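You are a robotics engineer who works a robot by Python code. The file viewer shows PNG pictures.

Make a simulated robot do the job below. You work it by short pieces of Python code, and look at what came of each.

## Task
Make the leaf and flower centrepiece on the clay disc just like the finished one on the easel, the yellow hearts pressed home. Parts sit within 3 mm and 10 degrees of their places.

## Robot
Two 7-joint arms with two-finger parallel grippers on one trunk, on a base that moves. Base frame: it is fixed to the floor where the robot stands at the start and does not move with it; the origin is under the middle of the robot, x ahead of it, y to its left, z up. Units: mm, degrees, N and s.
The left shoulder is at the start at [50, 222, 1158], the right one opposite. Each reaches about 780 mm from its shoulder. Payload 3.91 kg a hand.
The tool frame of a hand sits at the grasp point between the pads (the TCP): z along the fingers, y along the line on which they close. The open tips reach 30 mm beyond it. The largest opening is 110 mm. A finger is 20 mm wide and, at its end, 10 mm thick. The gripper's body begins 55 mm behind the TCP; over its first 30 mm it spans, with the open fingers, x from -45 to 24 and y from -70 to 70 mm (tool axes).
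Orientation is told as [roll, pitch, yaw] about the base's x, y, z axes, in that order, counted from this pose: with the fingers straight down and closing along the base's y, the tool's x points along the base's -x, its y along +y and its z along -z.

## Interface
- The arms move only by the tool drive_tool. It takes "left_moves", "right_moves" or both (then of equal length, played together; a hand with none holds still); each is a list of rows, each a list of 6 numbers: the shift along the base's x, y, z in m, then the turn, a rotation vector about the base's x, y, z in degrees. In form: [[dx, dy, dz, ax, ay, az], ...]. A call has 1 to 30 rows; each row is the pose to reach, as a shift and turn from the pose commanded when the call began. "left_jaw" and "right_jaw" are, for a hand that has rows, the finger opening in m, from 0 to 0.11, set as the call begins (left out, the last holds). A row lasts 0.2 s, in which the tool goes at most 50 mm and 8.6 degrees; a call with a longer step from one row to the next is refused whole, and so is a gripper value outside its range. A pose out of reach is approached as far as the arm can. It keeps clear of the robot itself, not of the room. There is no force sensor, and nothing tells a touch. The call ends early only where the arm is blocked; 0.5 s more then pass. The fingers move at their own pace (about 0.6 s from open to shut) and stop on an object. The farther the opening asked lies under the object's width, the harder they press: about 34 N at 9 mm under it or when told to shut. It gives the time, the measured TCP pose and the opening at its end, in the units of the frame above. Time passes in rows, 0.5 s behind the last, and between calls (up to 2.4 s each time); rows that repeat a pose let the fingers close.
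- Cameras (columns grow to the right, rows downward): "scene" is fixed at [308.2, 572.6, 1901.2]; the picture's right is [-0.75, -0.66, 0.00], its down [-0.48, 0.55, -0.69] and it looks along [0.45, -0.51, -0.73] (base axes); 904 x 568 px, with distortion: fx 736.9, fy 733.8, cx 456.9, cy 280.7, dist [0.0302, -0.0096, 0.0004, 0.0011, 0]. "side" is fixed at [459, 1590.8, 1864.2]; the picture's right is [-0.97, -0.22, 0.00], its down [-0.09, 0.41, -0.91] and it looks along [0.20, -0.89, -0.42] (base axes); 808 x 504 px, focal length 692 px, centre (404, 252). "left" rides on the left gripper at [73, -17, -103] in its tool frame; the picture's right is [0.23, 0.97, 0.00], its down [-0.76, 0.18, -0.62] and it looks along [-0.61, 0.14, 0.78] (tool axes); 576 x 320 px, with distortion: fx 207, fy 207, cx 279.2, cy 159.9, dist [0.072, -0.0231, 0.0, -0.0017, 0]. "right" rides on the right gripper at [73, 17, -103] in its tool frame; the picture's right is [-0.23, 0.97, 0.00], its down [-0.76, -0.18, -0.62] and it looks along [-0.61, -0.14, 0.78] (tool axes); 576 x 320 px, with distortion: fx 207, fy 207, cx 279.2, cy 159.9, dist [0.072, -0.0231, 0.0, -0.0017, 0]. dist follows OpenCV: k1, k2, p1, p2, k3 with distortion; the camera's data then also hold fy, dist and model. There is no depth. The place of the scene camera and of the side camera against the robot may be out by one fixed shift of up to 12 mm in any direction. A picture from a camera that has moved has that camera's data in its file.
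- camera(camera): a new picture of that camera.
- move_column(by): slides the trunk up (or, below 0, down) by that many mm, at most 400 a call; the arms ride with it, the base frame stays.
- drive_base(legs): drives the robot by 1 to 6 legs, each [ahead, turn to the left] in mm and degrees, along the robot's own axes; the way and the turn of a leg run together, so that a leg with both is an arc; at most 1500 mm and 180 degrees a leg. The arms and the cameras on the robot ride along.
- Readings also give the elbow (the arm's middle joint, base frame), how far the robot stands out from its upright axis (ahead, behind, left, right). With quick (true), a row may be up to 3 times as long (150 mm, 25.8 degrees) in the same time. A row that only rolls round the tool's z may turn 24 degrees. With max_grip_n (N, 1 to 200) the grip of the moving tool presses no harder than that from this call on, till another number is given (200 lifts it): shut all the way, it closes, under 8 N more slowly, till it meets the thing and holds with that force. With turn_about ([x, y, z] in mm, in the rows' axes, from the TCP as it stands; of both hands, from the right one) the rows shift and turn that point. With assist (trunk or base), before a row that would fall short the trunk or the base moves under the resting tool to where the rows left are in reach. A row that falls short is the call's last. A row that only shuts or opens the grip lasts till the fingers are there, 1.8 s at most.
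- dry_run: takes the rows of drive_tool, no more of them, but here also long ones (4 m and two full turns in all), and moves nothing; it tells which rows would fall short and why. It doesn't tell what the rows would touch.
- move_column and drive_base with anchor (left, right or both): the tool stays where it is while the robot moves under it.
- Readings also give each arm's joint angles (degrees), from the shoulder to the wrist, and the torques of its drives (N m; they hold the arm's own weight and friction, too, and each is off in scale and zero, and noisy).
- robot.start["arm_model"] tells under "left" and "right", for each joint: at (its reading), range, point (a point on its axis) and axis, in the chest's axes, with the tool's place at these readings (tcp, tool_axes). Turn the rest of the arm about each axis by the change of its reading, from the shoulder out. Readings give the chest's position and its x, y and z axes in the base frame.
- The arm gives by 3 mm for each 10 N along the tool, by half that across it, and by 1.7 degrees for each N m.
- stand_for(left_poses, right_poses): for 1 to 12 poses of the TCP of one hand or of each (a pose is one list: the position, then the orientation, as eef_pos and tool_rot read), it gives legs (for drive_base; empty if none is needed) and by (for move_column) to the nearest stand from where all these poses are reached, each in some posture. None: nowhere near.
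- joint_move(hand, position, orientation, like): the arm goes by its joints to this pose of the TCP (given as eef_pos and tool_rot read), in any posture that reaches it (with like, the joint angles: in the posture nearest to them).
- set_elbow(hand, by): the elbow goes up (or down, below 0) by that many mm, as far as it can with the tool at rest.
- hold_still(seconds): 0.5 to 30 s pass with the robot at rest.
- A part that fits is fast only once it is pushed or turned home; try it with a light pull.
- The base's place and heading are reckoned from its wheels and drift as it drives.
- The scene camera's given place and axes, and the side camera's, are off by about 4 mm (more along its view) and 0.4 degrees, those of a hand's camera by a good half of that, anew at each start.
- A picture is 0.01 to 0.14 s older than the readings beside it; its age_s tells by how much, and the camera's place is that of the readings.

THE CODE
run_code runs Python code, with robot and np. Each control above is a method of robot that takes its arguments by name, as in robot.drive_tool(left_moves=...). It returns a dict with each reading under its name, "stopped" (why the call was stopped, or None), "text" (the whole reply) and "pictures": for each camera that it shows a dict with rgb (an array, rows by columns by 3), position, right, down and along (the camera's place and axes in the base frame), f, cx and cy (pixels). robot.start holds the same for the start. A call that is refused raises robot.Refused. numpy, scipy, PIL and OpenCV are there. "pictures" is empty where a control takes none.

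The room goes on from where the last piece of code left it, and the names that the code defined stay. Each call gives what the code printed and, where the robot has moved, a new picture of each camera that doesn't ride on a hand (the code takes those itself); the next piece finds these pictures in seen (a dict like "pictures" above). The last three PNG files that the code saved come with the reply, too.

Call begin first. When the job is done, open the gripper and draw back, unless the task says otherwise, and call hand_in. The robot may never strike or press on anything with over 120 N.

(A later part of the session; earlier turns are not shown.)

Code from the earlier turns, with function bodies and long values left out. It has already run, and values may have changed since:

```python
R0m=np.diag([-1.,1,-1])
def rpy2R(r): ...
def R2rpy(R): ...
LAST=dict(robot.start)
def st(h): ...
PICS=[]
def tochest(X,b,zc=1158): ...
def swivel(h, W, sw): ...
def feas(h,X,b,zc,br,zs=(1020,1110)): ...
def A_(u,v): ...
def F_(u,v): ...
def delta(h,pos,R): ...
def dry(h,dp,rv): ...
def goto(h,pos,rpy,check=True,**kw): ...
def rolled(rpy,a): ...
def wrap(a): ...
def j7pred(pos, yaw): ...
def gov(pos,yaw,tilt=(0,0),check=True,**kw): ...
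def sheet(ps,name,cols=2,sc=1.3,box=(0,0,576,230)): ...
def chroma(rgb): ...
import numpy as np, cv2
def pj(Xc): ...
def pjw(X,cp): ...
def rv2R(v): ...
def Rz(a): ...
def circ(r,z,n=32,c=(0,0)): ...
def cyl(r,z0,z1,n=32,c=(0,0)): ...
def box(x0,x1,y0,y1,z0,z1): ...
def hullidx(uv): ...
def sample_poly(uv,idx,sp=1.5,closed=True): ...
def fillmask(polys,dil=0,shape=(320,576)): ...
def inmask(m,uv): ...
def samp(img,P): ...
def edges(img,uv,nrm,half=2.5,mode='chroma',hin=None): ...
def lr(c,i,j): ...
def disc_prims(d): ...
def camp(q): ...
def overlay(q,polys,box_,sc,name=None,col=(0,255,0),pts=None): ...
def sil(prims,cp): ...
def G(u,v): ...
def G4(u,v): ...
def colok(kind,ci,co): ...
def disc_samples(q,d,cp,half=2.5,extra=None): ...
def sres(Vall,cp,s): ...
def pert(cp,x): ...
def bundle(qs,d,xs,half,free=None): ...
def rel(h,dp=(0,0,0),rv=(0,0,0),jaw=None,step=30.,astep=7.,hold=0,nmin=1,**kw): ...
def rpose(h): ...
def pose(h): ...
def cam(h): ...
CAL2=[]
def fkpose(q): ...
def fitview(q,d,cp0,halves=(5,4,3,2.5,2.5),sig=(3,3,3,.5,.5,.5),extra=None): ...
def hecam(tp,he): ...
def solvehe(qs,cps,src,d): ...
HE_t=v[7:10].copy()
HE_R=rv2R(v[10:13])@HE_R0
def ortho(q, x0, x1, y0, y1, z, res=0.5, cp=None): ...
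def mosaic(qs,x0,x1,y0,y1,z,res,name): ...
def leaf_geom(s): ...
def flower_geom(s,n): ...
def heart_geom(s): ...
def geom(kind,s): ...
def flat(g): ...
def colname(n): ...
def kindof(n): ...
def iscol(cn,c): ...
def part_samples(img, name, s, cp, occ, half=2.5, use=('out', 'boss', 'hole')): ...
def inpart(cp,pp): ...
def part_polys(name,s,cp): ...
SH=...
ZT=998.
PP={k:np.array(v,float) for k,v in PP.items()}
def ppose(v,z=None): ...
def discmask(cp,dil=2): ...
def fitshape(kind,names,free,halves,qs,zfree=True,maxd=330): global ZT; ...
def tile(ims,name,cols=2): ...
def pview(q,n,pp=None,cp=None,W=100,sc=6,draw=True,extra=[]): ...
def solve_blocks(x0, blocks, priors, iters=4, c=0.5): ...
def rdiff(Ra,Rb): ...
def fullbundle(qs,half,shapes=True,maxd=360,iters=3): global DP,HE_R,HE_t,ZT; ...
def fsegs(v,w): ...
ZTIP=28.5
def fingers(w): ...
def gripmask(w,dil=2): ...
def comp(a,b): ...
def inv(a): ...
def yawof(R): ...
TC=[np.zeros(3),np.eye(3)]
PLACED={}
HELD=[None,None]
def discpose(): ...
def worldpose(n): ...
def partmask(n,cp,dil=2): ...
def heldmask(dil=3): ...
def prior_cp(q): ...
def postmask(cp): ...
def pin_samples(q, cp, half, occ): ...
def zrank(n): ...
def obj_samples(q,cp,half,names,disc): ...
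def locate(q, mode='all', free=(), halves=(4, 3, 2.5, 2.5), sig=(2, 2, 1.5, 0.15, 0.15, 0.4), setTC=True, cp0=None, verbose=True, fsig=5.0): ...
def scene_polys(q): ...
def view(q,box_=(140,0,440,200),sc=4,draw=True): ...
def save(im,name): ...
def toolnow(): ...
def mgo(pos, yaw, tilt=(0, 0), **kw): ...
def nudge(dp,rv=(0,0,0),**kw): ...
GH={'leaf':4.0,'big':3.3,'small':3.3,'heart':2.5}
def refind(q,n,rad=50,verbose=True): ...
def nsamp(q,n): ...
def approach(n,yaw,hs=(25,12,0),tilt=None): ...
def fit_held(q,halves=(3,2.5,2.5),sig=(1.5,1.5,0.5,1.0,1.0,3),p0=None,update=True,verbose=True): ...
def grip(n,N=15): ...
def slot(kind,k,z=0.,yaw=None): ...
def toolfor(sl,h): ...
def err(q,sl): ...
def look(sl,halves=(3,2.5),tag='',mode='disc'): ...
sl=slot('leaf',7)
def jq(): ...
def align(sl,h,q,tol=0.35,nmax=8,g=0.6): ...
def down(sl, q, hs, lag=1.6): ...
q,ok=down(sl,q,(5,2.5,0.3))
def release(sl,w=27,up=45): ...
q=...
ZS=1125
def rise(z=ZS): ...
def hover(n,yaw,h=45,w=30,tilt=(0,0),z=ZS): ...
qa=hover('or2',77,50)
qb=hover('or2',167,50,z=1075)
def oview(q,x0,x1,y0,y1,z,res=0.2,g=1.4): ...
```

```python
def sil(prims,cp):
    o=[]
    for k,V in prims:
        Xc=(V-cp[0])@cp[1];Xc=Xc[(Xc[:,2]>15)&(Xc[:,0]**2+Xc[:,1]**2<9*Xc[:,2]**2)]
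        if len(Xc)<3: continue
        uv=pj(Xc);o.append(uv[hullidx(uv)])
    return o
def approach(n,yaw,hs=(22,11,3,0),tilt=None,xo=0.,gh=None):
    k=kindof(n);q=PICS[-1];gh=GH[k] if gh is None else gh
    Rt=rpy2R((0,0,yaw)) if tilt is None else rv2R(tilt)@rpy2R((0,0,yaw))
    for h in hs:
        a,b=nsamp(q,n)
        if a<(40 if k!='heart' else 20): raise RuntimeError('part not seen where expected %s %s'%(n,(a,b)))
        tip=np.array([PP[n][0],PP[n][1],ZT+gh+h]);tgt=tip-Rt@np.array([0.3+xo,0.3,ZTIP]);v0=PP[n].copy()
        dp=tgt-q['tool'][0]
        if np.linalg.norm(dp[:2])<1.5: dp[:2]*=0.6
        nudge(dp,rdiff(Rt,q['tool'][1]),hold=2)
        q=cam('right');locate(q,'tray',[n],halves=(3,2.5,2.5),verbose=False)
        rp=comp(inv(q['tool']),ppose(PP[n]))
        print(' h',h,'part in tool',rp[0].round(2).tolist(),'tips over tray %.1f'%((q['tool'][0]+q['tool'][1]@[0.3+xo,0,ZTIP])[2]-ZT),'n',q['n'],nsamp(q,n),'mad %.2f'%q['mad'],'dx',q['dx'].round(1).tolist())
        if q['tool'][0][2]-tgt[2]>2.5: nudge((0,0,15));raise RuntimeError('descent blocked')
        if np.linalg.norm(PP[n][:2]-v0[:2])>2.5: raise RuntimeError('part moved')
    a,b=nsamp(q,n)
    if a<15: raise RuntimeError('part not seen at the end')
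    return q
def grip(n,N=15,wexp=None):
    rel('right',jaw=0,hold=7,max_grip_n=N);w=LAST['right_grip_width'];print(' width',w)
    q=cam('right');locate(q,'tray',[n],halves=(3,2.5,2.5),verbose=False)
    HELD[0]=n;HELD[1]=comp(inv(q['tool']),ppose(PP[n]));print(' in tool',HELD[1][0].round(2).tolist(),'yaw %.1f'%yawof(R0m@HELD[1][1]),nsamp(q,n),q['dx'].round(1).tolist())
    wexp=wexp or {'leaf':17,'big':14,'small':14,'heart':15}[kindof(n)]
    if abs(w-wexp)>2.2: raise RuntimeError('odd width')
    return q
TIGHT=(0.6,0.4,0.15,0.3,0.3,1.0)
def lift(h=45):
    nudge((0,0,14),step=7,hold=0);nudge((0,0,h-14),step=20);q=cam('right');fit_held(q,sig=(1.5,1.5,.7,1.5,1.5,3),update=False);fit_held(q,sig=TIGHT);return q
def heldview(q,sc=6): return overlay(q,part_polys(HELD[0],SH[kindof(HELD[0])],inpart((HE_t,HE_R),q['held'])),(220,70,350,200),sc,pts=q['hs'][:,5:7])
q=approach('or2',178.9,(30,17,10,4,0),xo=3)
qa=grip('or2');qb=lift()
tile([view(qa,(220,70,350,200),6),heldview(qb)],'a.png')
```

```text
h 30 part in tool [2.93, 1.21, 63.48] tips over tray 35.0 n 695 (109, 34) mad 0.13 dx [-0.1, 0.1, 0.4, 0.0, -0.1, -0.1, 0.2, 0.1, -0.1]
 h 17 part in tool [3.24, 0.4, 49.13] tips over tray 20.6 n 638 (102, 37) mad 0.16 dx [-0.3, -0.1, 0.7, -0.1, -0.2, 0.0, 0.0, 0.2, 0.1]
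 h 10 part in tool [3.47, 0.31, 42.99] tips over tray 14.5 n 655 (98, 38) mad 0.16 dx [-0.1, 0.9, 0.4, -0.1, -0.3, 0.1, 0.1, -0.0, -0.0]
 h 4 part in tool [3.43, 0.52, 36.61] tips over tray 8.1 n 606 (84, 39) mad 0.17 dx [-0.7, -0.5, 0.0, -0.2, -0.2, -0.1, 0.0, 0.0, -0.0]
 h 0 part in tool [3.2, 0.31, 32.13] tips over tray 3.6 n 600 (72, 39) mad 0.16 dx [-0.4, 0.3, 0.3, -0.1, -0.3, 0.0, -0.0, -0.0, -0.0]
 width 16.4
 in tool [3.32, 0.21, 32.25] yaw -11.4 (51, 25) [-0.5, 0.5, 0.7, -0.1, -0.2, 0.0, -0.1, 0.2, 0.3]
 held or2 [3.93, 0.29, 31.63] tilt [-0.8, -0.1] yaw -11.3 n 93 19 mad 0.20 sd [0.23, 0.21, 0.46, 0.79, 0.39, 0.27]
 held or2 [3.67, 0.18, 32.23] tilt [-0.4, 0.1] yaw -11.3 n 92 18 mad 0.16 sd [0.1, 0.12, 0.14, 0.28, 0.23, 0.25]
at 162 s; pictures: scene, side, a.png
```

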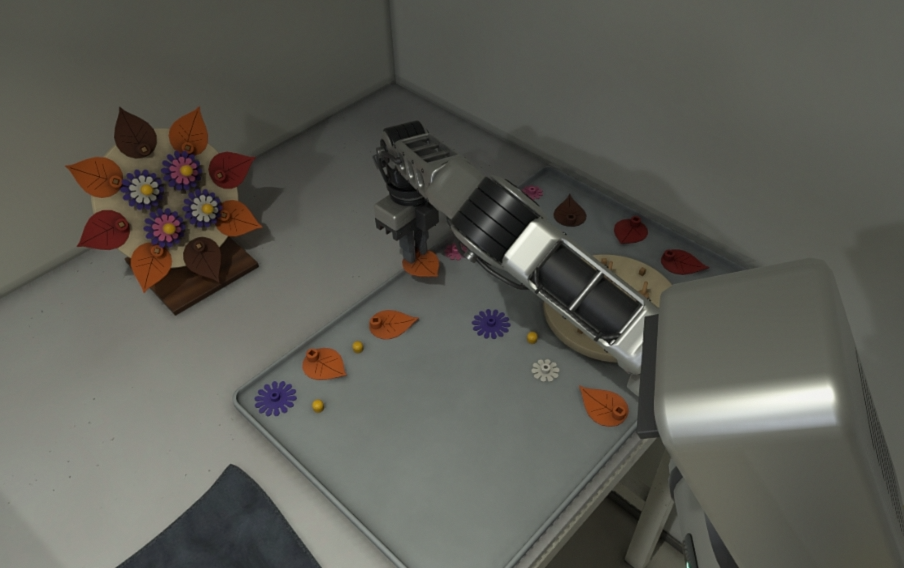

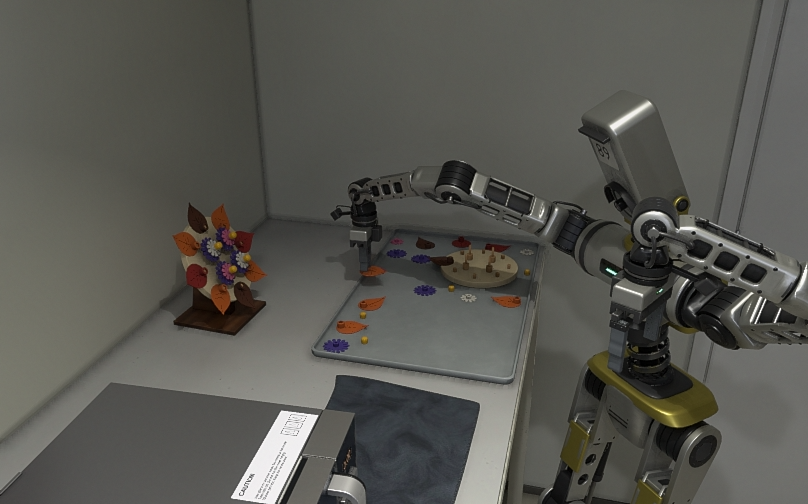

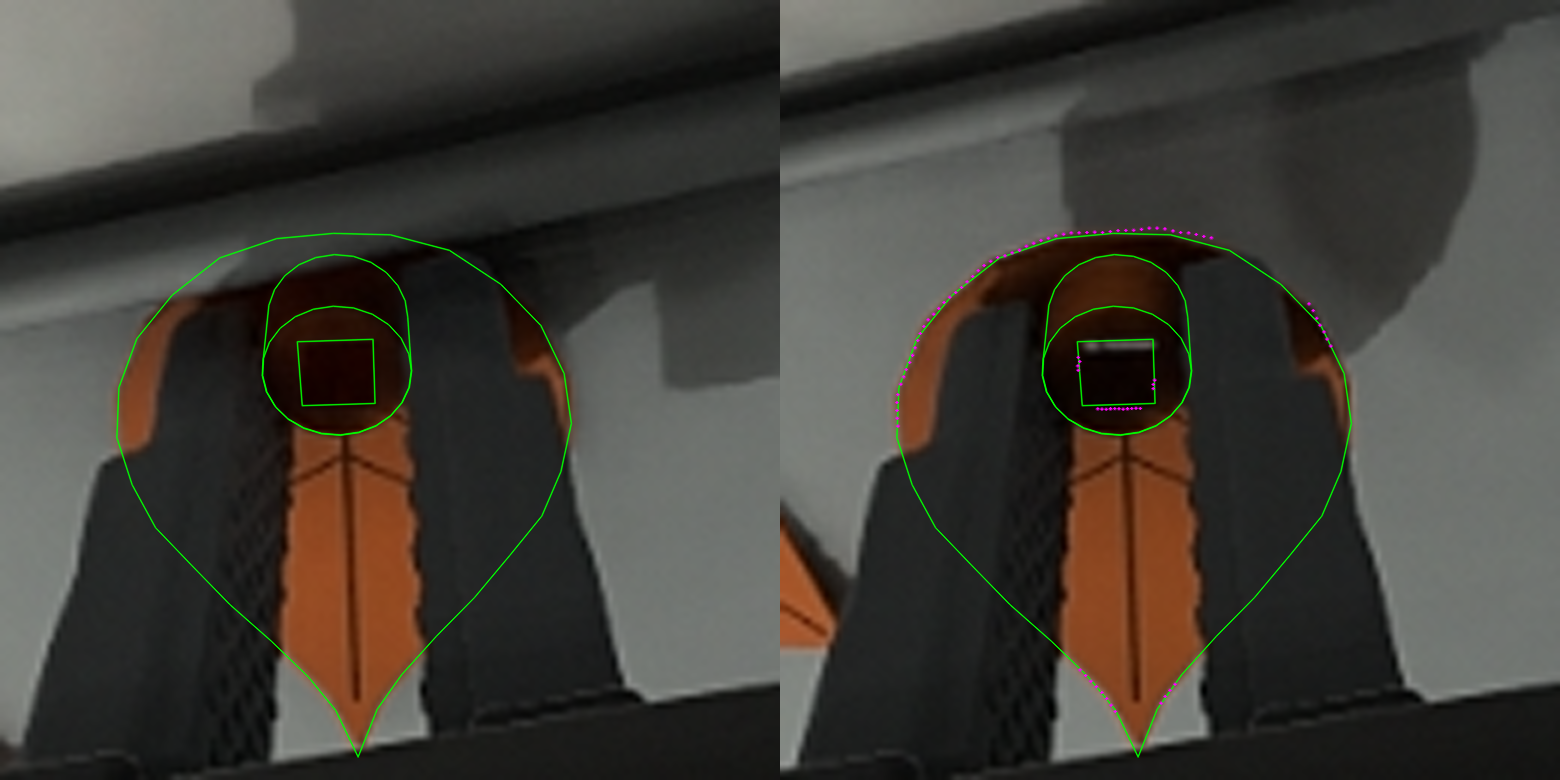

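```python
def blend(a,b,f=0.5): return (a[0]*(1-f)+b[0]*f,rv2R(rdiff(b[1],a[1])*f)@a[1])
def lift(h=45):
    p0=HELD[1];nudge((0,0,14),step=7,hold=0);nudge((0,0,h-14),step=20);q=cam('right')
    p=fit_held(q,sig=(1.5,1.5,.7,1.5,1.5,3),update=False);p2=fit_held(q,sig=TIGHT,update=False)
    if np.linalg.norm(p[0]-p0[0])>1.6 or np.linalg.norm(rdiff(p[1],p0[1]))>3: raise RuntimeError('part shifted in the hand')
    HELD[1]=blend(p0,p2,0.4);return q
def over(sl,h,z=ZS):
    rise(z);t=toolfor(sl,h);r=R2rpy(t[1])
    tl=rdiff(t[1],rpy2R((0,0,r[2])))[:2]
    mgo((t[0][0],t[0][1],max(z,t[0][2])),r[2],tl,hold=1);st('right')
    q=look(sl,(5,4,3,2.5))
    if q['n']<150 or q['mad']>0.35: raise RuntimeError('disc not located well')
    nudge(-q['e']+[0,0,h],-q['a'],step=20,hold=2);q=look(sl)
    return q
def insert(sl,q,top,tries=4):
    q=align(sl,top+3.7,q,0.6,3)
    for tr in range(tries):
        q=align(sl,top+1.4,q)
        q,ok=down(sl,q,(top-0.8,top-2.8))
        if ok: break
        nudge((0,0,top+2.0-q['zc']),hold=1);q=look(sl,tag='back')
    if not ok: raise RuntimeError('does not go on')
    p=fit_held(q,sig=(1,1,0.7,1.5,1.5,2),update=False)
    if np.linalg.norm(p[0]-HELD[1][0])>1.8 or np.linalg.norm(rdiff(p[1],HELD[1][1]))>3.5: raise RuntimeError('part shifted in the hand')
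    n=max(2,int(np.ceil((top-2.8)/3.2)))
    q,ok=down(sl,q,np.linspace(top-2.8,0.2,n+1)[1:],lag=1.9)
    if not ok: raise RuntimeError('stuck on the way down')
    return q
HELD[1]=blend(comp(inv(qa['tool']),ppose(PP['or2'])),HELD[1],0.4)
sl=slot('leaf',6);q=over(sl,25);q=insert(sl,q,10.8);q=release(sl)
save(view(q),'a.png')
```

```text
right [709.6, -231.1, 1125.1] [0.0, -0.7, -35.4] w 16.4 q [117.5, 31.5, 79.6, 97.1, 68.0, 82.3, 125.9] el [684.8, 57.2, 1345.0] t 170.1
   err [1.72, -2.77, 77.31] [-0.5, -0.1, -0.1] n 414 mad 0.15 tq [4.33, -4.64, -5.27, -1.16]
   err [-0.6, 0.26, 26.64] [0.0, 0.4, 0.3] n 470 mad 0.16 tq [5.56, -4.46, -6.08, -0.7]
  al14.5 err [0.95, 0.17, 14.6] [0.0, 0.4, 0.2] n 476 mad 0.18 tq [5.15, -3.93, -5.64, -0.67]
  al14.5 err [-0.64, 0.24, 14.67] [0.0, 0.4, 0.2] n 475 mad 0.17 tq [4.93, -5.02, -5.41, -0.57]
  al14.5 err [-0.56, 0.29, 13.62] [0.0, 0.4, 0.2] n 479 mad 0.19 tq [5.43, -3.64, -5.45, -0.64]
  al12.2 err [-0.66, 0.23, 12.52] [0.0, 0.4, 0.2] n 478 mad 0.20 tq [4.58, -4.19, -5.4, -0.67]
  al12.2 err [-0.66, 0.18, 12.56] [0.1, 0.4, 0.2] n 476 mad 0.19 tq [5.05, -4.78, -5.35, -1.11]
  al12.2 err [0.04, -0.54, 12.58] [-0.0, 0.4, 0.2] n 479 mad 0.21 tq [5.07, -4.41, -5.25, -0.7]
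  al12.2 err [0.79, 0.08, 12.43] [0.1, 0.4, 0.3] n 476 mad 0.19 tq [5.0, -4.56, -5.39, -0.82]
  al12.2 err [-0.11, 0.25, 12.4] [0.0, 0.4, 0.2] n 475 mad 0.19 tq [4.5, -4.67, -5.29, -1.19]
  dn10.0 err [0.05, 0.26, 9.4] [0.1, 0.4, 0.3] n 483 mad 0.19 tq [4.8, -3.89, -4.89, -0.49]
  dn8.0 err [-0.1, 0.2, 6.8] [0.0, 0.4, 0.2] n 490 mad 0.20 tq [4.91, -4.54, -5.03, -0.64]
 held or2 [3.99, 0.25, 31.47] tilt [-1.4, 0.8] yaw -11.6 n 104 28 mad 0.11 sd [0.21, 0.19, 0.41, 0.73, 0.33, 0.25]
  dn5.4 err [0.1, 0.4, 6.89] [-0.0, 0.5, 0.2] n 489 mad 0.19 tq [4.68, -5.53, -4.65, -0.75]
  dn2.8 err [0.09, 0.36, 3.5] [0.0, 0.4, 0.3] n 495 mad 0.19 tq [5.46, -4.31, -5.51, -0.51]
  dn0.2 err [0.03, 0.43, 0.9] [0.0, 0.4, 0.2] n 502 mad 0.20 tq [5.26, -4.65, -5.72, -0.3]
 loc n=516 mad=0.15 dx=[-1.53, 1.43, -0.61, -0.19, 0.12, -0.06, 0.24, 0.06, 0.13] ['disc', 'br2', 'or2']
 placed or2 offset [0.21, -0.12, 0.0] yaw 0.1 (101, 0)
at 184 s; pictures: scene, side, a.png
```

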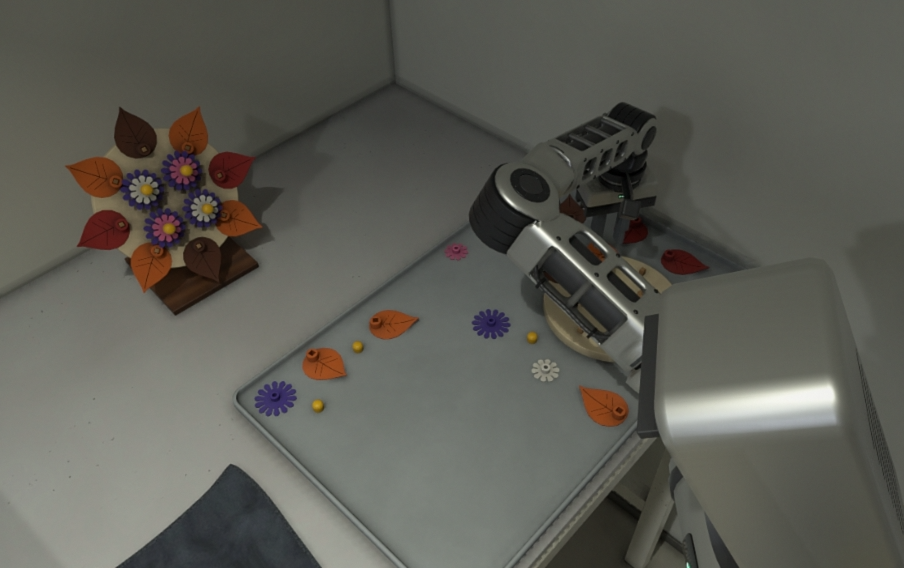

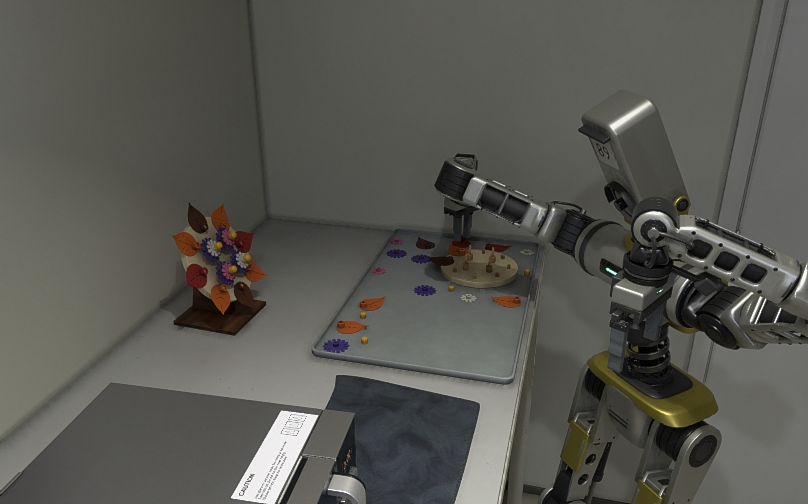

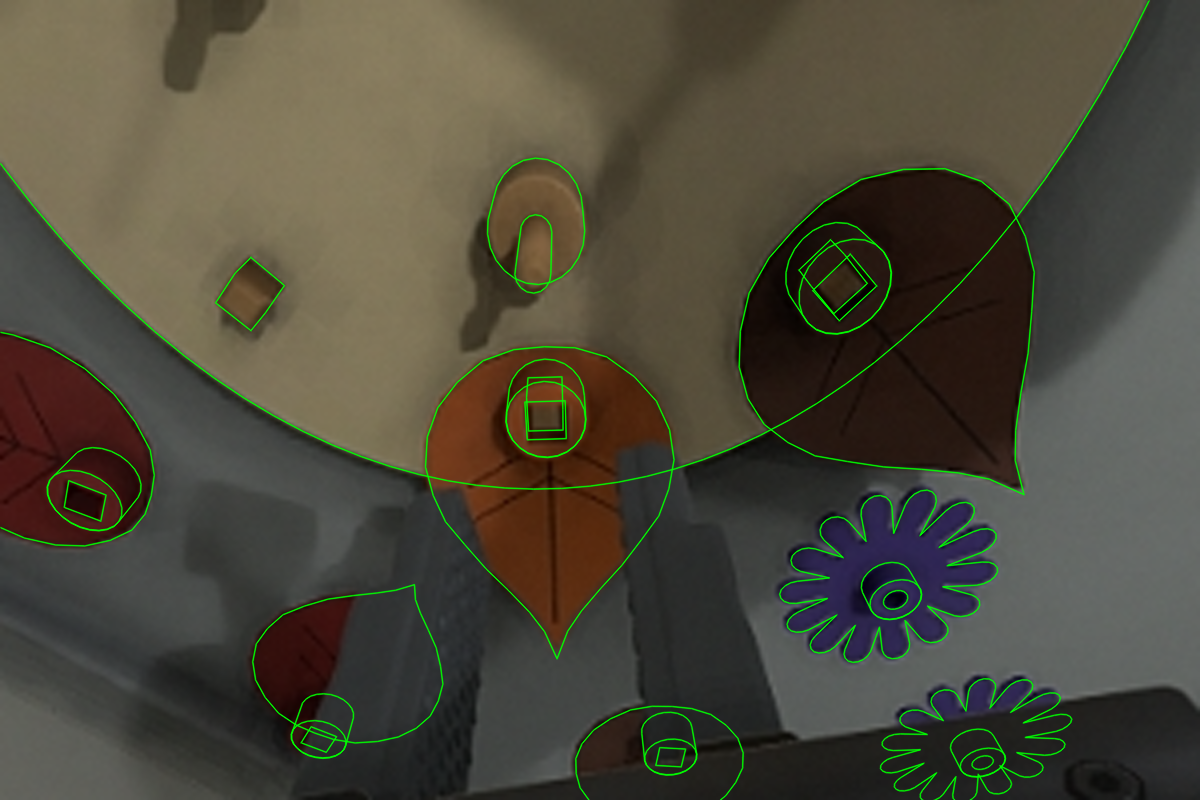

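```python
def pick(n,yaw,xo=0.,w=30,N=15):
    q=hover(n,yaw,45,w)
    if nsamp(q,n)[0]<40 or np.abs(q['dx'][6:8]).max()>3:
        refind(q,n);locate(q,'tray',[n]);
    approach(n,yaw,xo=xo);qa=grip(n,N);qb=lift()
    return qa,qb
qa,qb=pick('or3',PP['or3'][2])
im1=heldview(qb)
sl=slot('leaf',4);q=over(sl,25);q=insert(sl,q,10.8);q=release(sl)
save(im1,'b.png');save(view(q),'a.png')
```

```text
right [908.8, 106.4, 1071.8] [-0.2, 0.0, -132.3] w 29.7 q [119.1, 8.1, 128.1, 69.9, 44.8, 67.3, -66.0] el [647.5, 176.7, 1362.4] t 194.7
 loc n=308 mad=0.13 dx=[-4.74, -5.03, -0.34, -0.01, 0.16, -1.05, -5.22, -3.41, -1.24] ['or3', 'or4', 'y1', 'y2']
  or3 [ 902.7  101.4 -133.6] (128, 32)
 refind or3 [2551.   903.7   99.4 -136.  3228. ] was [ 902.7  101.4 -133.6]
 loc n=274 mad=0.08 dx=[-0.62, -0.94, -0.5, -0.05, 0.06, -0.92, -2.16, 2.07, 2.13] ['or3', 'or4']
 h 22 part in tool [0.01, 0.65, 53.26] tips over tray 24.8 n 300 (122, 35) mad 0.08 dx [-0.0, 0.2, -0.3, -0.1, 0.0, -0.5, -0.4, 0.1, -0.1]
 h 11 part in tool [0.3, 0.7, 44.05] tips over tray 15.5 n 287 (118, 37) mad 0.09 dx [0.4, -0.1, 0.1, -0.0, 0.0, -0.3, 0.1, 0.1, -0.0]
 h 3 part in tool [-0.77, 0.58, 35.51] tips over tray 7.0 n 278 (95, 38) mad 0.09 dx [0.2, 0.7, 0.3, -0.0, 0.1, -0.2, -0.1, -0.0, -0.1]
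 h 0 part in tool [0.4, 0.6, 32.42] tips over tray 3.9 n 279 (95, 39) mad 0.09 dx [0.4, -0.8, -0.0, -0.0, 0.1, -0.1, 0.2, -0.0, 0.0]
 width 16.6
 in tool [0.16, 0.58, 32.47] yaw -2.4 (62, 22) [-0.0, 0.7, 0.3, 0.0, 0.1, 0.0, -0.1, -0.4, -0.6]
 held or3 [0.81, 0.87, 31.52] tilt [-0.8, 0.6] yaw -2.9 n 91 33 mad 0.20 sd [0.29, 0.2, 0.44, 0.79, 0.58, 0.6]
 held or3 [0.25, 0.78, 32.4] tilt [-0.0, -0.3] yaw -2.6 n 87 34 mad 0.26 sd [0.12, 0.13, 0.14, 0.28, 0.26, 0.37]
right [603.2, -229.9, 1124.4] [-0.7, -0.1, -132.5] w 16.6 q [154.8, 24.5, 76.7, 113.7, 37.0, 55.3, -135.1] el [584.8, 15.9, 1467.0] t 206.9
   err [6.23, -6.17, 73.6] [0.2, 0.2, 0.9] n 66 mad 0.67 tq [0.69, -8.28, -2.91, -2.94]
Traceback (most recent call last):
  File "code43", line 10, in <module>
    sl=slot('leaf',4);q=over(sl,25);q=insert(sl,q,10.8);q=release(sl)
                        ~~~~^^^^^^^
  File "code42", line 13, in over
    if q['n']<150 or q['mad']>0.35: raise RuntimeError('disc not located well')
                                    ^^^^^^^^^^^^^^^^^^^^^^^^^^^^^^^^^^^^^^^^^^^
RuntimeError: disc not located well
at 207 s; pictures: scene, side
```

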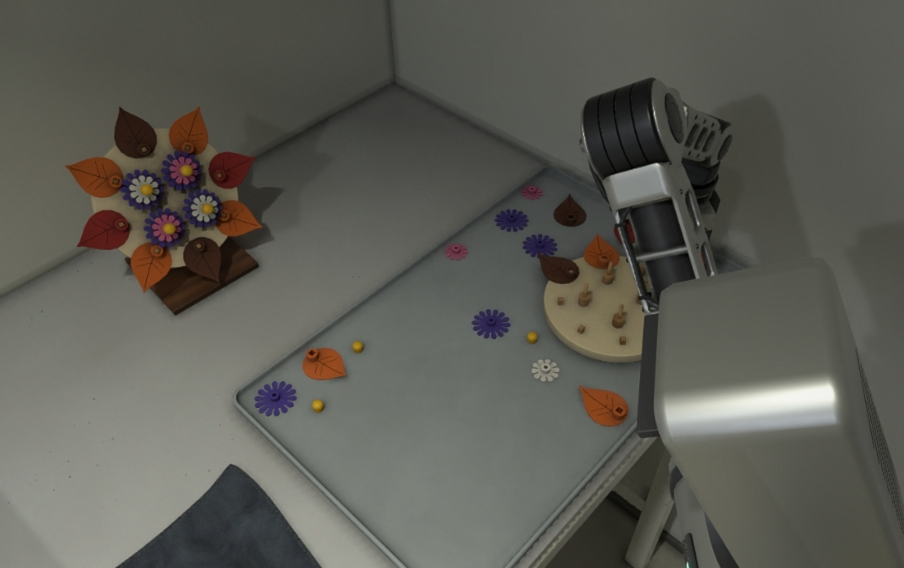

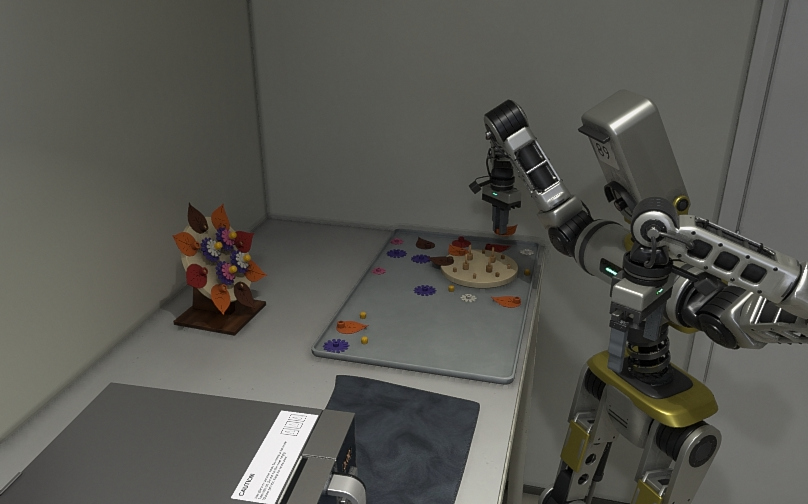

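```python
print(TC[0],yawof(TC[1]))
TC[0]=np.zeros(3);TC[1]=np.eye(3)
hq=[p for p in PICS if p.get('ss') and 'or4' in p['ss'] and 'y1' in p['ss']][-1];print(hq['id'],hq['cmd'][0])
sv=HELD[0];HELD[0]=None;PP['or3']=np.array([907.9,104.8,-132.3])
hq['cp']=prior_cp(hq)
for n in('or4','y1','y2'): refind(hq,n,15)
locate(hq,'tray',['or4','y1','y2'],halves=(4,3,2.5,2.5),setTC=False);print({n:PP[n] for n in('or4','y1','y2')})
for p in(CAL2[15],CAL2[2]):
    sv4=PP['pur4'].copy();refind(p,'pur4',15)
HELD[0]=sv
q=look(sl,(6,5,4,3,2.5));print(TC[0],yawof(TC[1]));save(view(q),'a.png')
```

```text
[-10.7  22.5   0. ] -1.6042009548021747
108 [ 909.6  105.5 1050.2]
 refind or4 [2162.  934.  213. -176. 3240.] was [ 930.  209. -175.]
 refind y1 [231. 864. 265.   0. 229.] was [857. 258.   0.]
 refind y2 [287. 896. 157.   0. 229.] was [893. 150.   0.]
 loc n=440 mad=0.09 dx=[-1.5, -0.59, -1.22, -0.1, 0.05, 0.04, -0.33, -0.02, 2.76, -4.39, 1.32, 1.35, -1.31, -0.88, 0.48] ['or3', 'or4', 'y1', 'y2']
{'or4': array([ 933.7,  213. , -173.2]), 'y1': array([859.6, 266.3,   1.4]), 'y2': array([894.7, 156.1,   0.5])}
 refind pur4 [2382.  917.  296.  -10. 2497.] was [914. 290.  10.]
 refind pur4 [ 629.  919.  296.  -10. 2497.] was [917. 296. -10.]
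   err [14.89, -6.88, 75.84] [0.2, 0.4, 1.6] n 440 mad 0.12 tq [0.69, -8.28, -2.91, -2.94]
[-0.7  0.1  0. ] 0.015437659578959196
at 207 s; pictures: a.png
```

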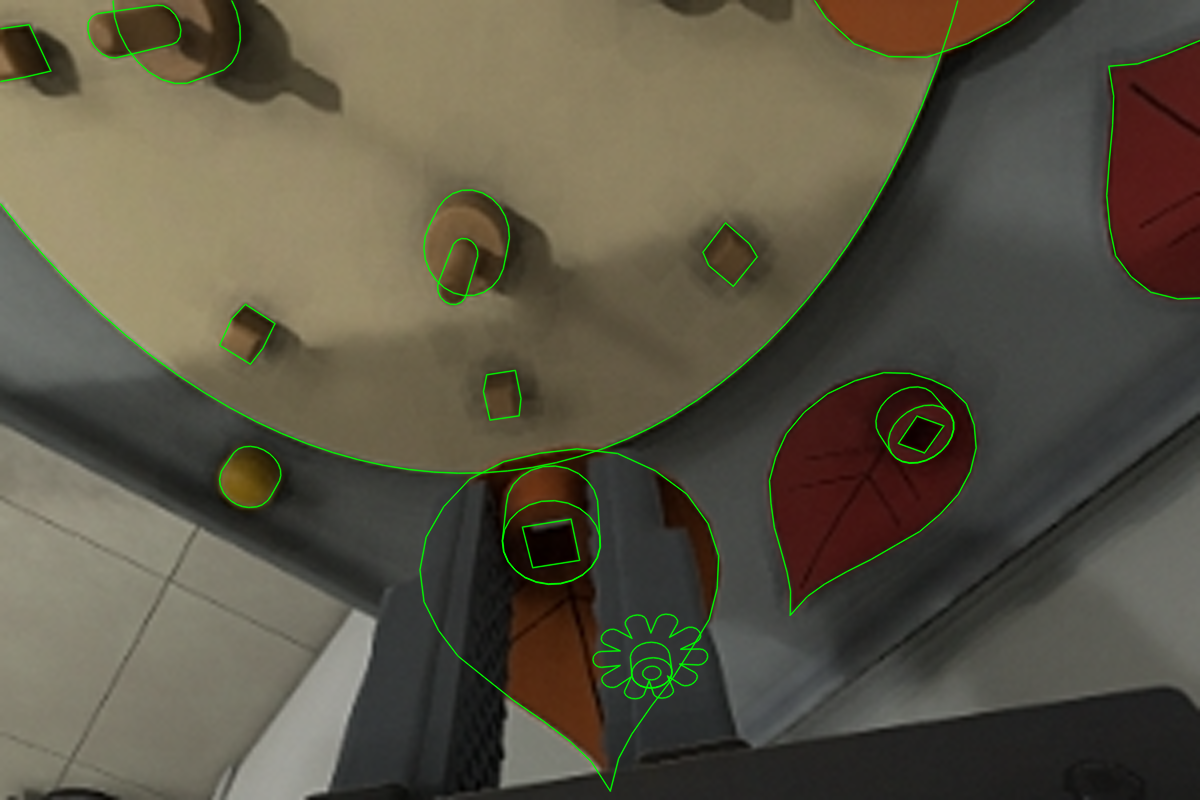

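```python
fit_held(q,sig=(1.5,1.5,.7,1.5,1.5,3),update=False);fit_held(q,sig=TIGHT,update=False)
im=overlay(q,part_polys(HELD[0],SH['leaf'],inpart((HE_t,HE_R),HELD[1])),(240,100,330,200),10,pts=q['hs'][:,5:7])
save(np.clip(im*1.8,0,255).astype(np.uint8),'a.png');print(HELD[1][0])
```

```text
held or3 [0.88, 0.56, 31.43] tilt [-0.6, 0.2] yaw -2.1 n 93 36 mad 0.22 sd [0.29, 0.2, 0.45, 0.78, 0.57, 0.56]
 held or3 [0.33, 0.58, 32.36] tilt [-0.0, -0.3] yaw -2.2 n 93 37 mad 0.26 sd [0.12, 0.11, 0.14, 0.28, 0.26, 0.34]
[ 0.2  0.7 32.4]
at 207 s; pictures: a.png
```

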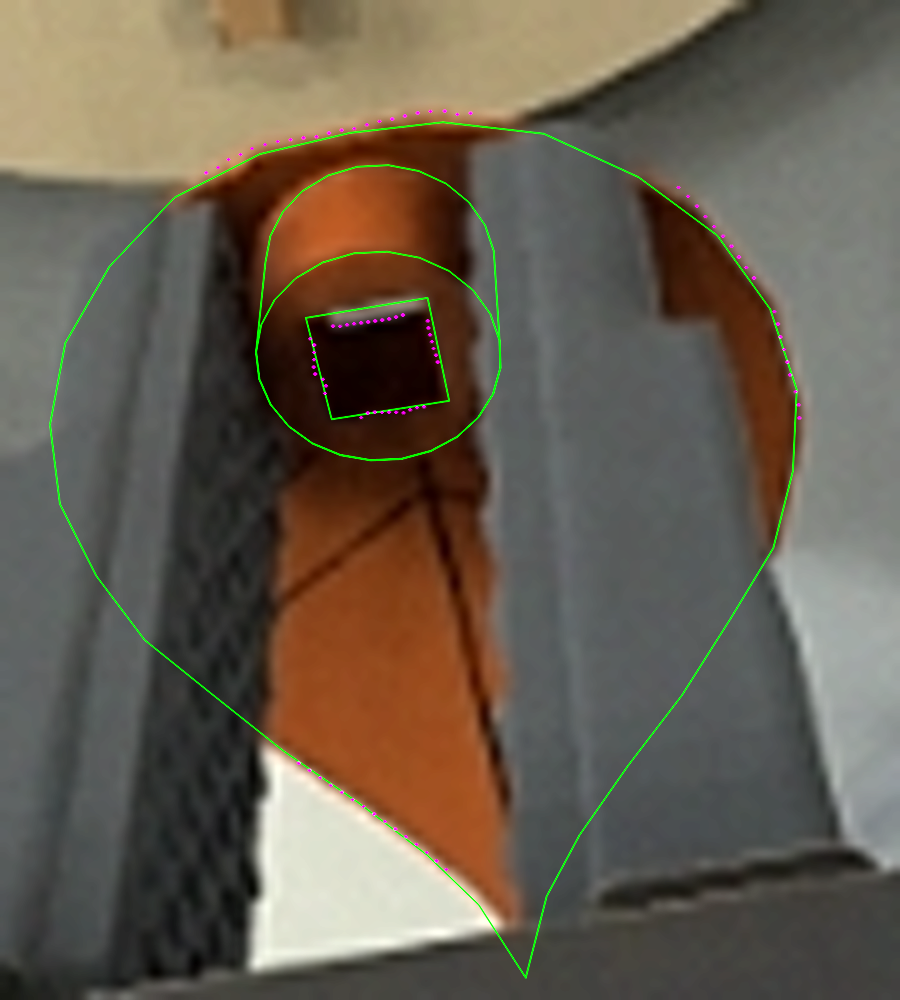

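```python
HELD[1][0][1]=0.55
q=over(sl,25);q=insert(sl,q,10.8);q=release(sl);im1=view(q,sc=3)
qa,qb=pick('or4',PP['or4'][2]);print(TC[0],yawof(TC[1]))
sl=slot('leaf',0);q=over(sl,25);q=insert(sl,q,10.8);q=release(sl)
tile([im1,view(q,sc=3)],'a.png')
```

```text
right [587.1, -223.3, 1125.5] [-0.9, -0.1, -134.0] w 16.6 q [155.2, 22.8, 75.0, 116.8, 36.9, 54.8, -135.8] el [576.8, 17.6, 1467.5] t 207.6
   err [0.4, -0.39, 78.12] [0.3, 0.4, 0.0] n 344 mad 0.12 tq [0.67, -7.92, -2.7, -2.26]
   err [-0.23, 0.63, 25.2] [-0.1, 0.1, -0.0] n 468 mad 0.11 tq [1.35, -8.7, -2.59, -1.82]
  al14.5 err [0.97, 0.76, 13.66] [-0.1, 0.1, 0.0] n 502 mad 0.14 tq [0.19, -9.58, -2.32, -2.15]
  al14.5 err [0.47, 0.11, 13.8] [-0.1, 0.1, 0.0] n 493 mad 0.13 tq [0.71, -8.14, -2.49, -2.08]
  al12.2 err [0.37, 0.11, 12.16] [-0.2, -0.0, 0.1] n 486 mad 0.13 tq [1.15, -8.74, -2.87, -2.03]
  al12.2 err [-0.44, 0.89, 12.01] [-0.1, 0.1, 0.0] n 491 mad 0.13 tq [0.81, -9.11, -2.18, -1.96]
  al12.2 err [0.27, 0.13, 12.02] [-0.1, 0.1, 0.0] n 497 mad 0.14 tq [0.61, -8.43, -2.52, -1.81]
  dn10.0 err [-0.11, -0.17, 10.43] [-0.1, 0.0, 0.0] n 493 mad 0.12 tq [0.09, -8.45, -2.42, -1.96]
  dn8.0 err [0.12, -0.05, 8.74] [-0.1, 0.1, 0.0] n 505 mad 0.13 tq [0.82, -7.96, -2.32, -1.64]
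 held or3 [0.62, 0.52, 31.72] tilt [0.3, 0.2] yaw -1.6 n 91 34 mad 0.14 sd [0.27, 0.2, 0.42, 0.77, 0.48, 0.57]
  dn5.4 err [0.05, -0.08, 5.11] [-0.0, -0.0, 0.0] n 508 mad 0.15 tq [0.22, -8.33, -2.5, -1.34]
  dn2.8 err [0.01, -0.12, 2.12] [-0.0, -0.0, 0.0] n 503 mad 0.14 tq [0.21, -8.01, -3.33, -1.75]
  dn0.2 err [0.06, -0.09, 0.54] [-0.2, -0.0, -0.0] n 502 mad 0.14 tq [1.02, -8.61, -2.68, -1.02]
 loc n=488 mad=0.10 dx=[0.36, -0.13, -0.13, 0.02, -0.02, -0.03, -0.21, 0.05, 1.08] ['disc', 'or3']
 placed or3 offset [-0.12, 0.18, 0.0] yaw 1.1 (99, 0)
right [934.2, 212.3, 1067.8] [-0.2, 0.1, -173.1] w 30.0 q [102.6, 0.0, 110.7, 49.7, 67.1, 82.9, -13.0] el [647.2, 224.3, 1285.5] t 226.2
 loc n=305 mad=0.11 dx=[-0.73, -1.7, -1.15, 0.13, 0.04, -0.0, 0.08, -0.93, -0.14] ['or4', 'pur4', 'y2']
  or4 [ 933.8  212.1 -173.4] (130, 33)
 h 22 part in tool [0.96, 0.98, 54.5] tips over tray 26.0 n 311 (124, 35) mad 0.12 dx [-0.5, -0.2, -0.2, 0.2, 0.1, -0.2, -0.1, 0.0, -0.2]
 h 11 part in tool [0.81, 0.95, 43.99] tips over tray 15.5 n 305 (116, 37) mad 0.09 dx [0.1, -0.1, -0.0, 0.2, 0.1, -0.1, 0.0, -0.1, -0.1]
 h 3 part in tool [-0.1, -0.23, 35.59] tips over tray 7.1 n 285 (98, 38) mad 0.11 dx [-0.3, -0.5, -0.1, 0.2, 0.1, -0.1, -0.2, 0.1, -0.0]
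 h 0 part in tool [0.91, 0.61, 32.21] tips over tray 3.7 n 288 (93, 39) mad 0.10 dx [0.1, -0.3, -0.4, 0.3, 0.1, -0.1, 0.0, 0.1, 0.1]
 width 16.9
 in tool [0.94, 0.37, 32.04] yaw -0.1 (70, 26) [0.2, -1.7, -0.3, 0.2, 0.1, -0.2, -0.0, 0.0, 0.4]
 held or4 [1.7, 0.45, 31.2] tilt [-2.5, 1.2] yaw -1.7 n 80 28 mad 0.20 sd [0.34, 0.2, 0.49, 0.75, 0.57, 0.61]
 held or4 [1.3, 0.34, 32.07] tilt [-0.4, 0.2] yaw -0.5 n 69 18 mad 0.22 sd [0.14, 0.14, 0.14, 0.28, 0.26, 0.38]
Traceback (most recent call last):
  File "code46", line 4, in <module>
    qa,qb=pick('or4',PP['or4'][2]);print(TC[0],yawof(TC[1]))
          ~~~~^^^^^^^^^^^^^^^^^^^^
  File "code43", line 6, in pick
    approach(n,yaw,xo=xo);qa=grip(n,N);qb=lift()
                                          ~~~~^^
  File "code42", line 6, in lift
    if np.linalg.norm(p[0]-p0[0])>1.6 or np.linalg.norm(rdiff(p[1],p0[1]))>3: raise RuntimeError('part shifted in the hand')
                                                                              ^^^^^^^^^^^^^^^^^^^^^^^^^^^^^^^^^^^^^^^^^^^^^^
RuntimeError: part shifted in the hand
at 234 s; pictures: scene, side
```

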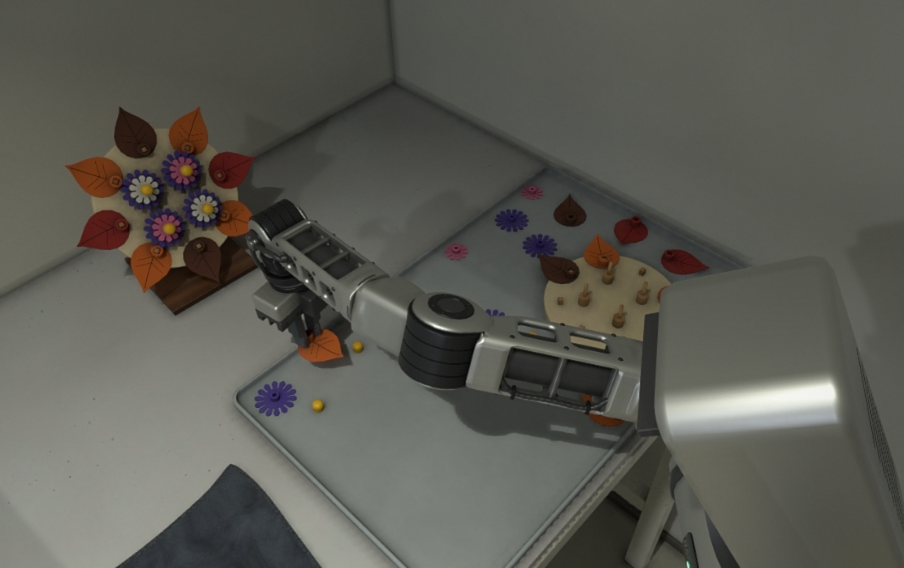

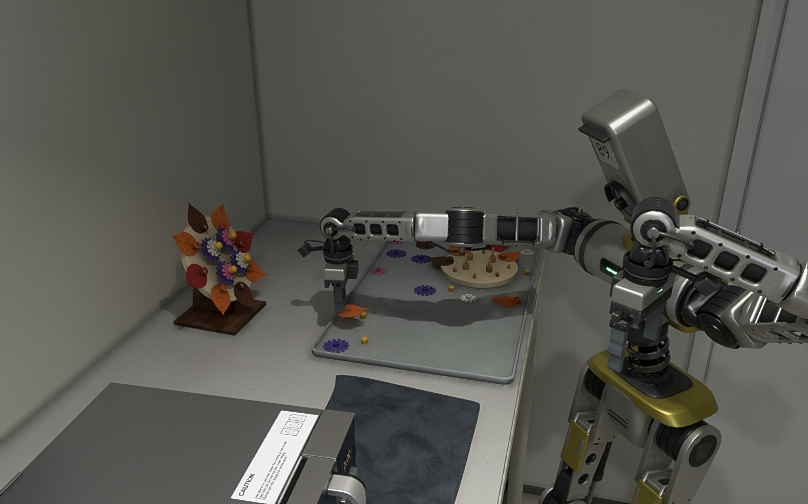

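```python
qa,qb=PICS[-2],PICS[-1]
fit_held(qa,sig=(1.5,1.5,.7,1.5,1.5,3),update=False);fit_held(qb,sig=(1.5,1.5,.7,1.5,1.5,3),update=False)
tile([np.clip(1.6*overlay(x,part_polys(HELD[0],SH['leaf'],inpart((HE_t,HE_R),HELD[1])),(240,100,330,200),8,pts=x['hs'][:,5:7]),0,255).astype(np.uint8) for x in(qa,qb)],'a.png')
```

```text
held or4 [0.89, 0.27, 32.34] tilt [-0.9, 1.2] yaw -0.7 n 87 34 mad 0.17 sd [0.3, 0.19, 0.45, 0.7, 0.5, 0.55]
 held or4 [1.7, 0.45, 31.2] tilt [-2.5, 1.2] yaw -1.7 n 80 28 mad 0.20 sd [0.34, 0.2, 0.49, 0.75, 0.57, 0.61]
at 234 s; pictures: a.png
```

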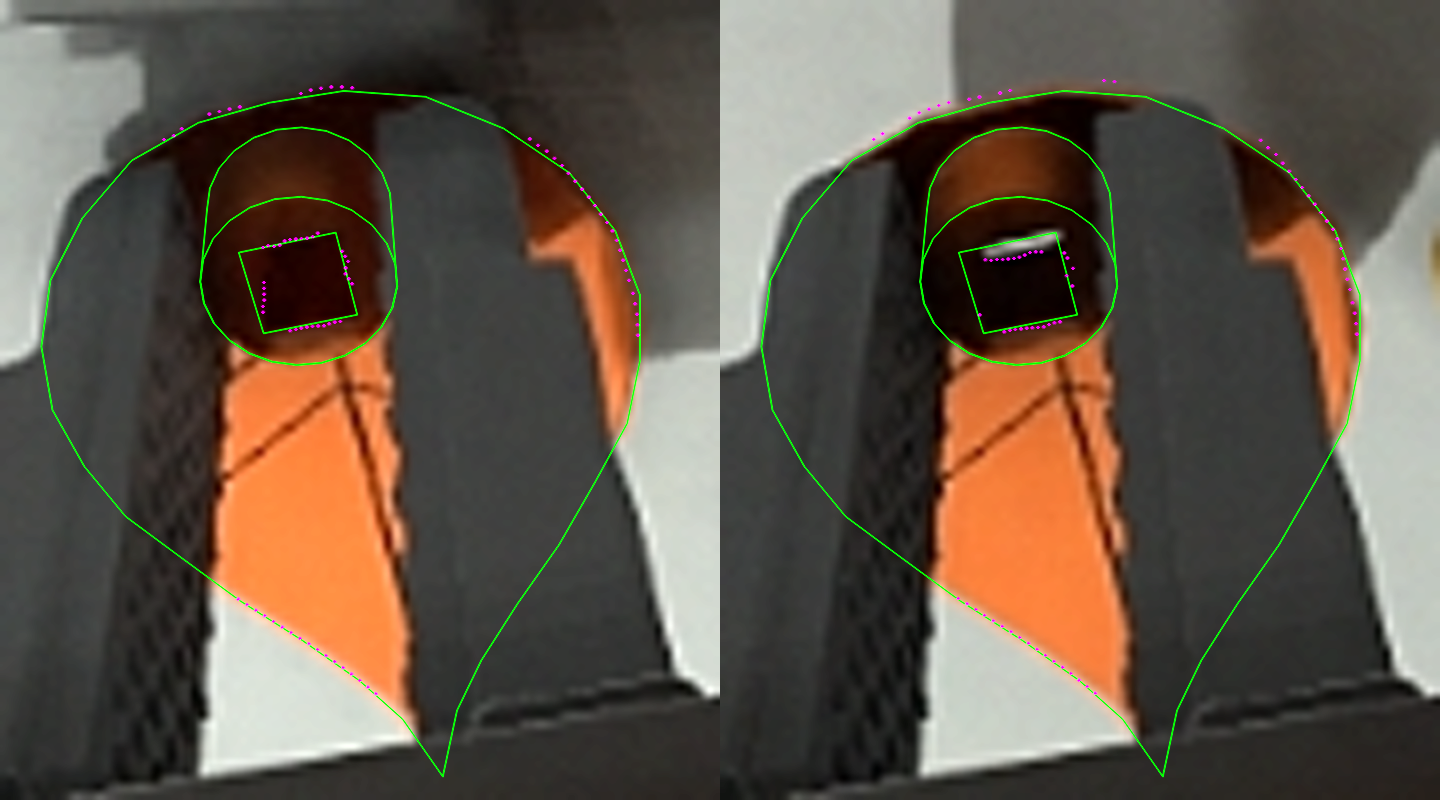

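```python
def lift(h=45):
    p0=HELD[1];nudge((0,0,14),step=7,hold=0);nudge((0,0,h-14),step=20);q=cam('right')
    p=fit_held(q,sig=(1.5,1.5,.7,1.5,1.5,3),update=False);p2=fit_held(q,sig=TIGHT,update=False,verbose=False)
    if np.linalg.norm(p[0]-p0[0])>2 or np.linalg.norm(rdiff(p[1],p0[1]))>4.5: raise RuntimeError('part shifted in the hand')
    HELD[1]=blend(p0,p2,0.25);return q
print(TC[0],yawof(TC[1]))
def fixTC(a=0.):
    t=toolnow();q=dict(q=LAST['right_joint angles'],chest=(np.array(LAST['chest position']),np.array(LAST['chest axes']).T));f=fkpose(q)
    TC[1]=Rz(a);TC[0]=t[0]-TC[1]@f[0]
fixTC(0)
sl=slot('leaf',0);q=over(sl,25);q=insert(sl,q,10.8);q=release(sl)
save(view(q,sc=3),'a.png')
```

```text
[-4.5  3.1 -2.2] -0.36794434832892325
right [711.6, -109.1, 1127.4] [0.1, -0.3, 43.6] w 16.9 q [112.7, 8.8, 83.6, 114.1, 68.4, 83.6, 53.5] el [657.7, 173.5, 1342.7] t 239.7
   err [1.92, 0.24, 78.81] [-0.3, -0.1, 0.1] n 533 mad 0.16 tq [7.29, -3.33, -5.37, -0.52]
   err [0.79, 1.02, 23.78] [-0.4, -0.1, -0.1] n 645 mad 0.25 tq [7.34, -2.55, -5.3, -0.2]
  al14.5 err [0.23, 0.4, 15.31] [-0.1, 0.0, -0.0] n 615 mad 0.22 tq [7.61, -2.39, -5.41, -0.17]
  al14.5 err [0.17, 0.34, 15.49] [-0.4, 0.1, -0.1] n 649 mad 0.24 tq [8.03, -2.58, -5.06, -0.26]
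  al14.5 err [0.91, -0.38, 14.47] [-0.1, 0.0, 0.0] n 635 mad 0.23 tq [7.64, -1.99, -5.67, -0.49]
  al12.2 err [0.19, 0.18, 12.34] [-0.3, 0.2, -0.0] n 626 mad 0.23 tq [7.64, -2.92, -5.06, -0.15]
  dn10.0 err [-0.4, -0.49, 9.55] [-0.0, -0.2, 0.1] n 629 mad 0.22 tq [7.28, -2.61, -5.02, -0.32]
  dn8.0 err [-0.79, -0.02, 7.39] [-0.1, -0.1, 0.0] n 610 mad 0.23 tq [8.06, -2.34, -4.2, -0.95]
 held or4 [1.17, 0.38, 32.02] tilt [-1.1, 0.5] yaw -0.5 n 98 35 mad 0.17 sd [0.27, 0.18, 0.42, 0.69, 0.47, 0.51]
  dn5.4 err [-0.32, -0.49, 5.59] [-0.0, -0.1, 0.0] n 618 mad 0.23 tq [8.2, -2.31, -4.19, -0.72]
  dn2.8 err [-0.52, -0.51, 3.75] [0.1, -0.3, -0.0] n 627 mad 0.21 tq [7.77, -3.06, -4.51, -0.55]
  dn0.2 err [-0.59, -0.31, 1.52] [0.0, -0.1, 0.1] n 617 mad 0.21 tq [7.81, -2.29, -4.1, -0.46]
 loc n=663 mad=0.18 dx=[0.27, 1.1, 0.49, -0.41, -0.02, -0.06, 0.07, 0.06, 0.26] ['disc', 'br2', 'or2', 'or4']
 placed or4 offset [0.09, -0.01, 0.0] yaw 0.3 (97, 0)
at 251 s; pictures: scene, side, a.png
```

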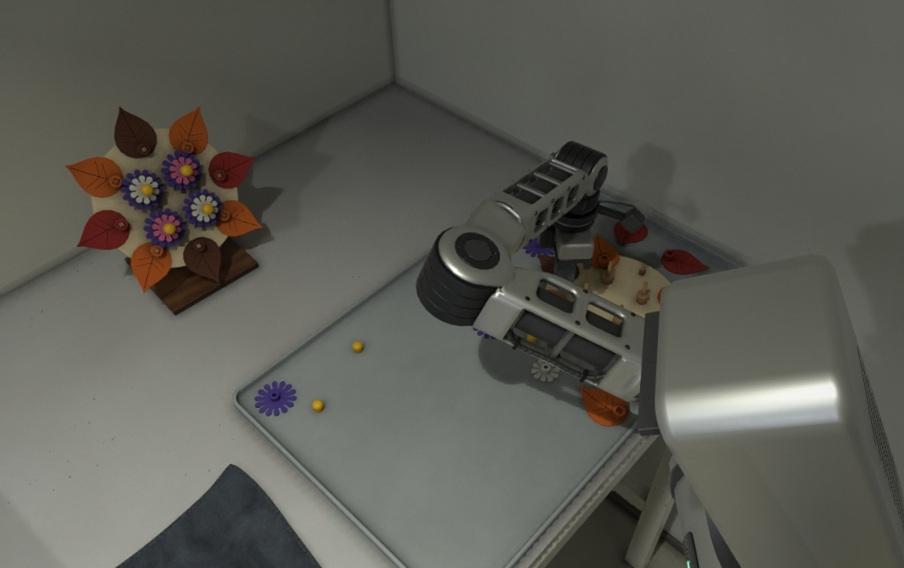

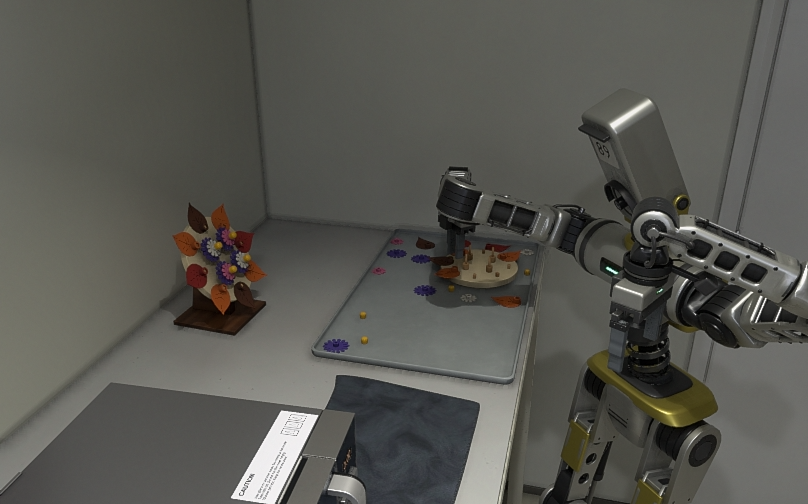

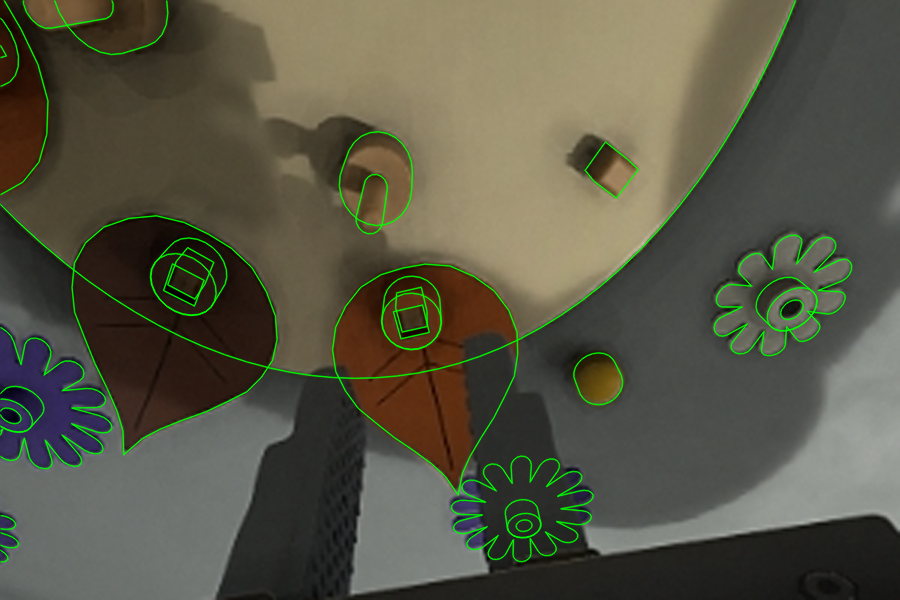

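```python
def putdown(x,y,yaw,w=28):
    n=HELD[0];rise();mgo((x,y,ZS),yaw);tp=comp((np.zeros(3),rpy2R((0,0,yaw))),HELD[1])[0]
    mgo((x-tp[0],y-tp[1],ZT+25-tp[2]),yaw,hold=2,step=20);st('right')
    for h in(8,2.5,0.2,None):
        q=cam('right');locate(q,'all',halves=(4,3,2.5),verbose=False);p=comp(q['tool'],HELD[1]);print('  over tray %.1f'%(p[0][2]-ZT),q['n'],'%.2f'%q['mad'])
        if q['n']<80: raise RuntimeError('poor localisation')
        if h is not None: nudge((0,0,ZT+h-p[0][2]),hold=2)
    rel('right',jaw=w,hold=3);PP[n]=np.array([p[0][0],p[0][1],yawof(p[1])]);HELD[0]=None
    nudge((0,0,18),step=8);nudge((0,0,25),step=20);q=cam('right');locate(q,'all',[n]);print(PP[n],nsamp(q,n));return q
q=hover('y4',179,45,28)
save(view(q,sc=3),'a.png')
```

```text
right [511.7, -177.5, 1068.5] [-0.2, 0.1, 179.3] w 28.1 q [154.1, 25.7, 70.8, 136.7, 54.0, 42.2, -115.7] el [586.9, 10.3, 1463.7] t 257.8
 loc n=460 mad=0.11 dx=[-1.56, 0.93, -0.02, 0.08, -0.09, 0.0, 0.01, -0.29, -0.55] ['or1', 'wh1', 'y4']
  y4 [ 513.8 -177.3    2.1] (62, 0)
at 258 s; pictures: scene, side, a.png
```

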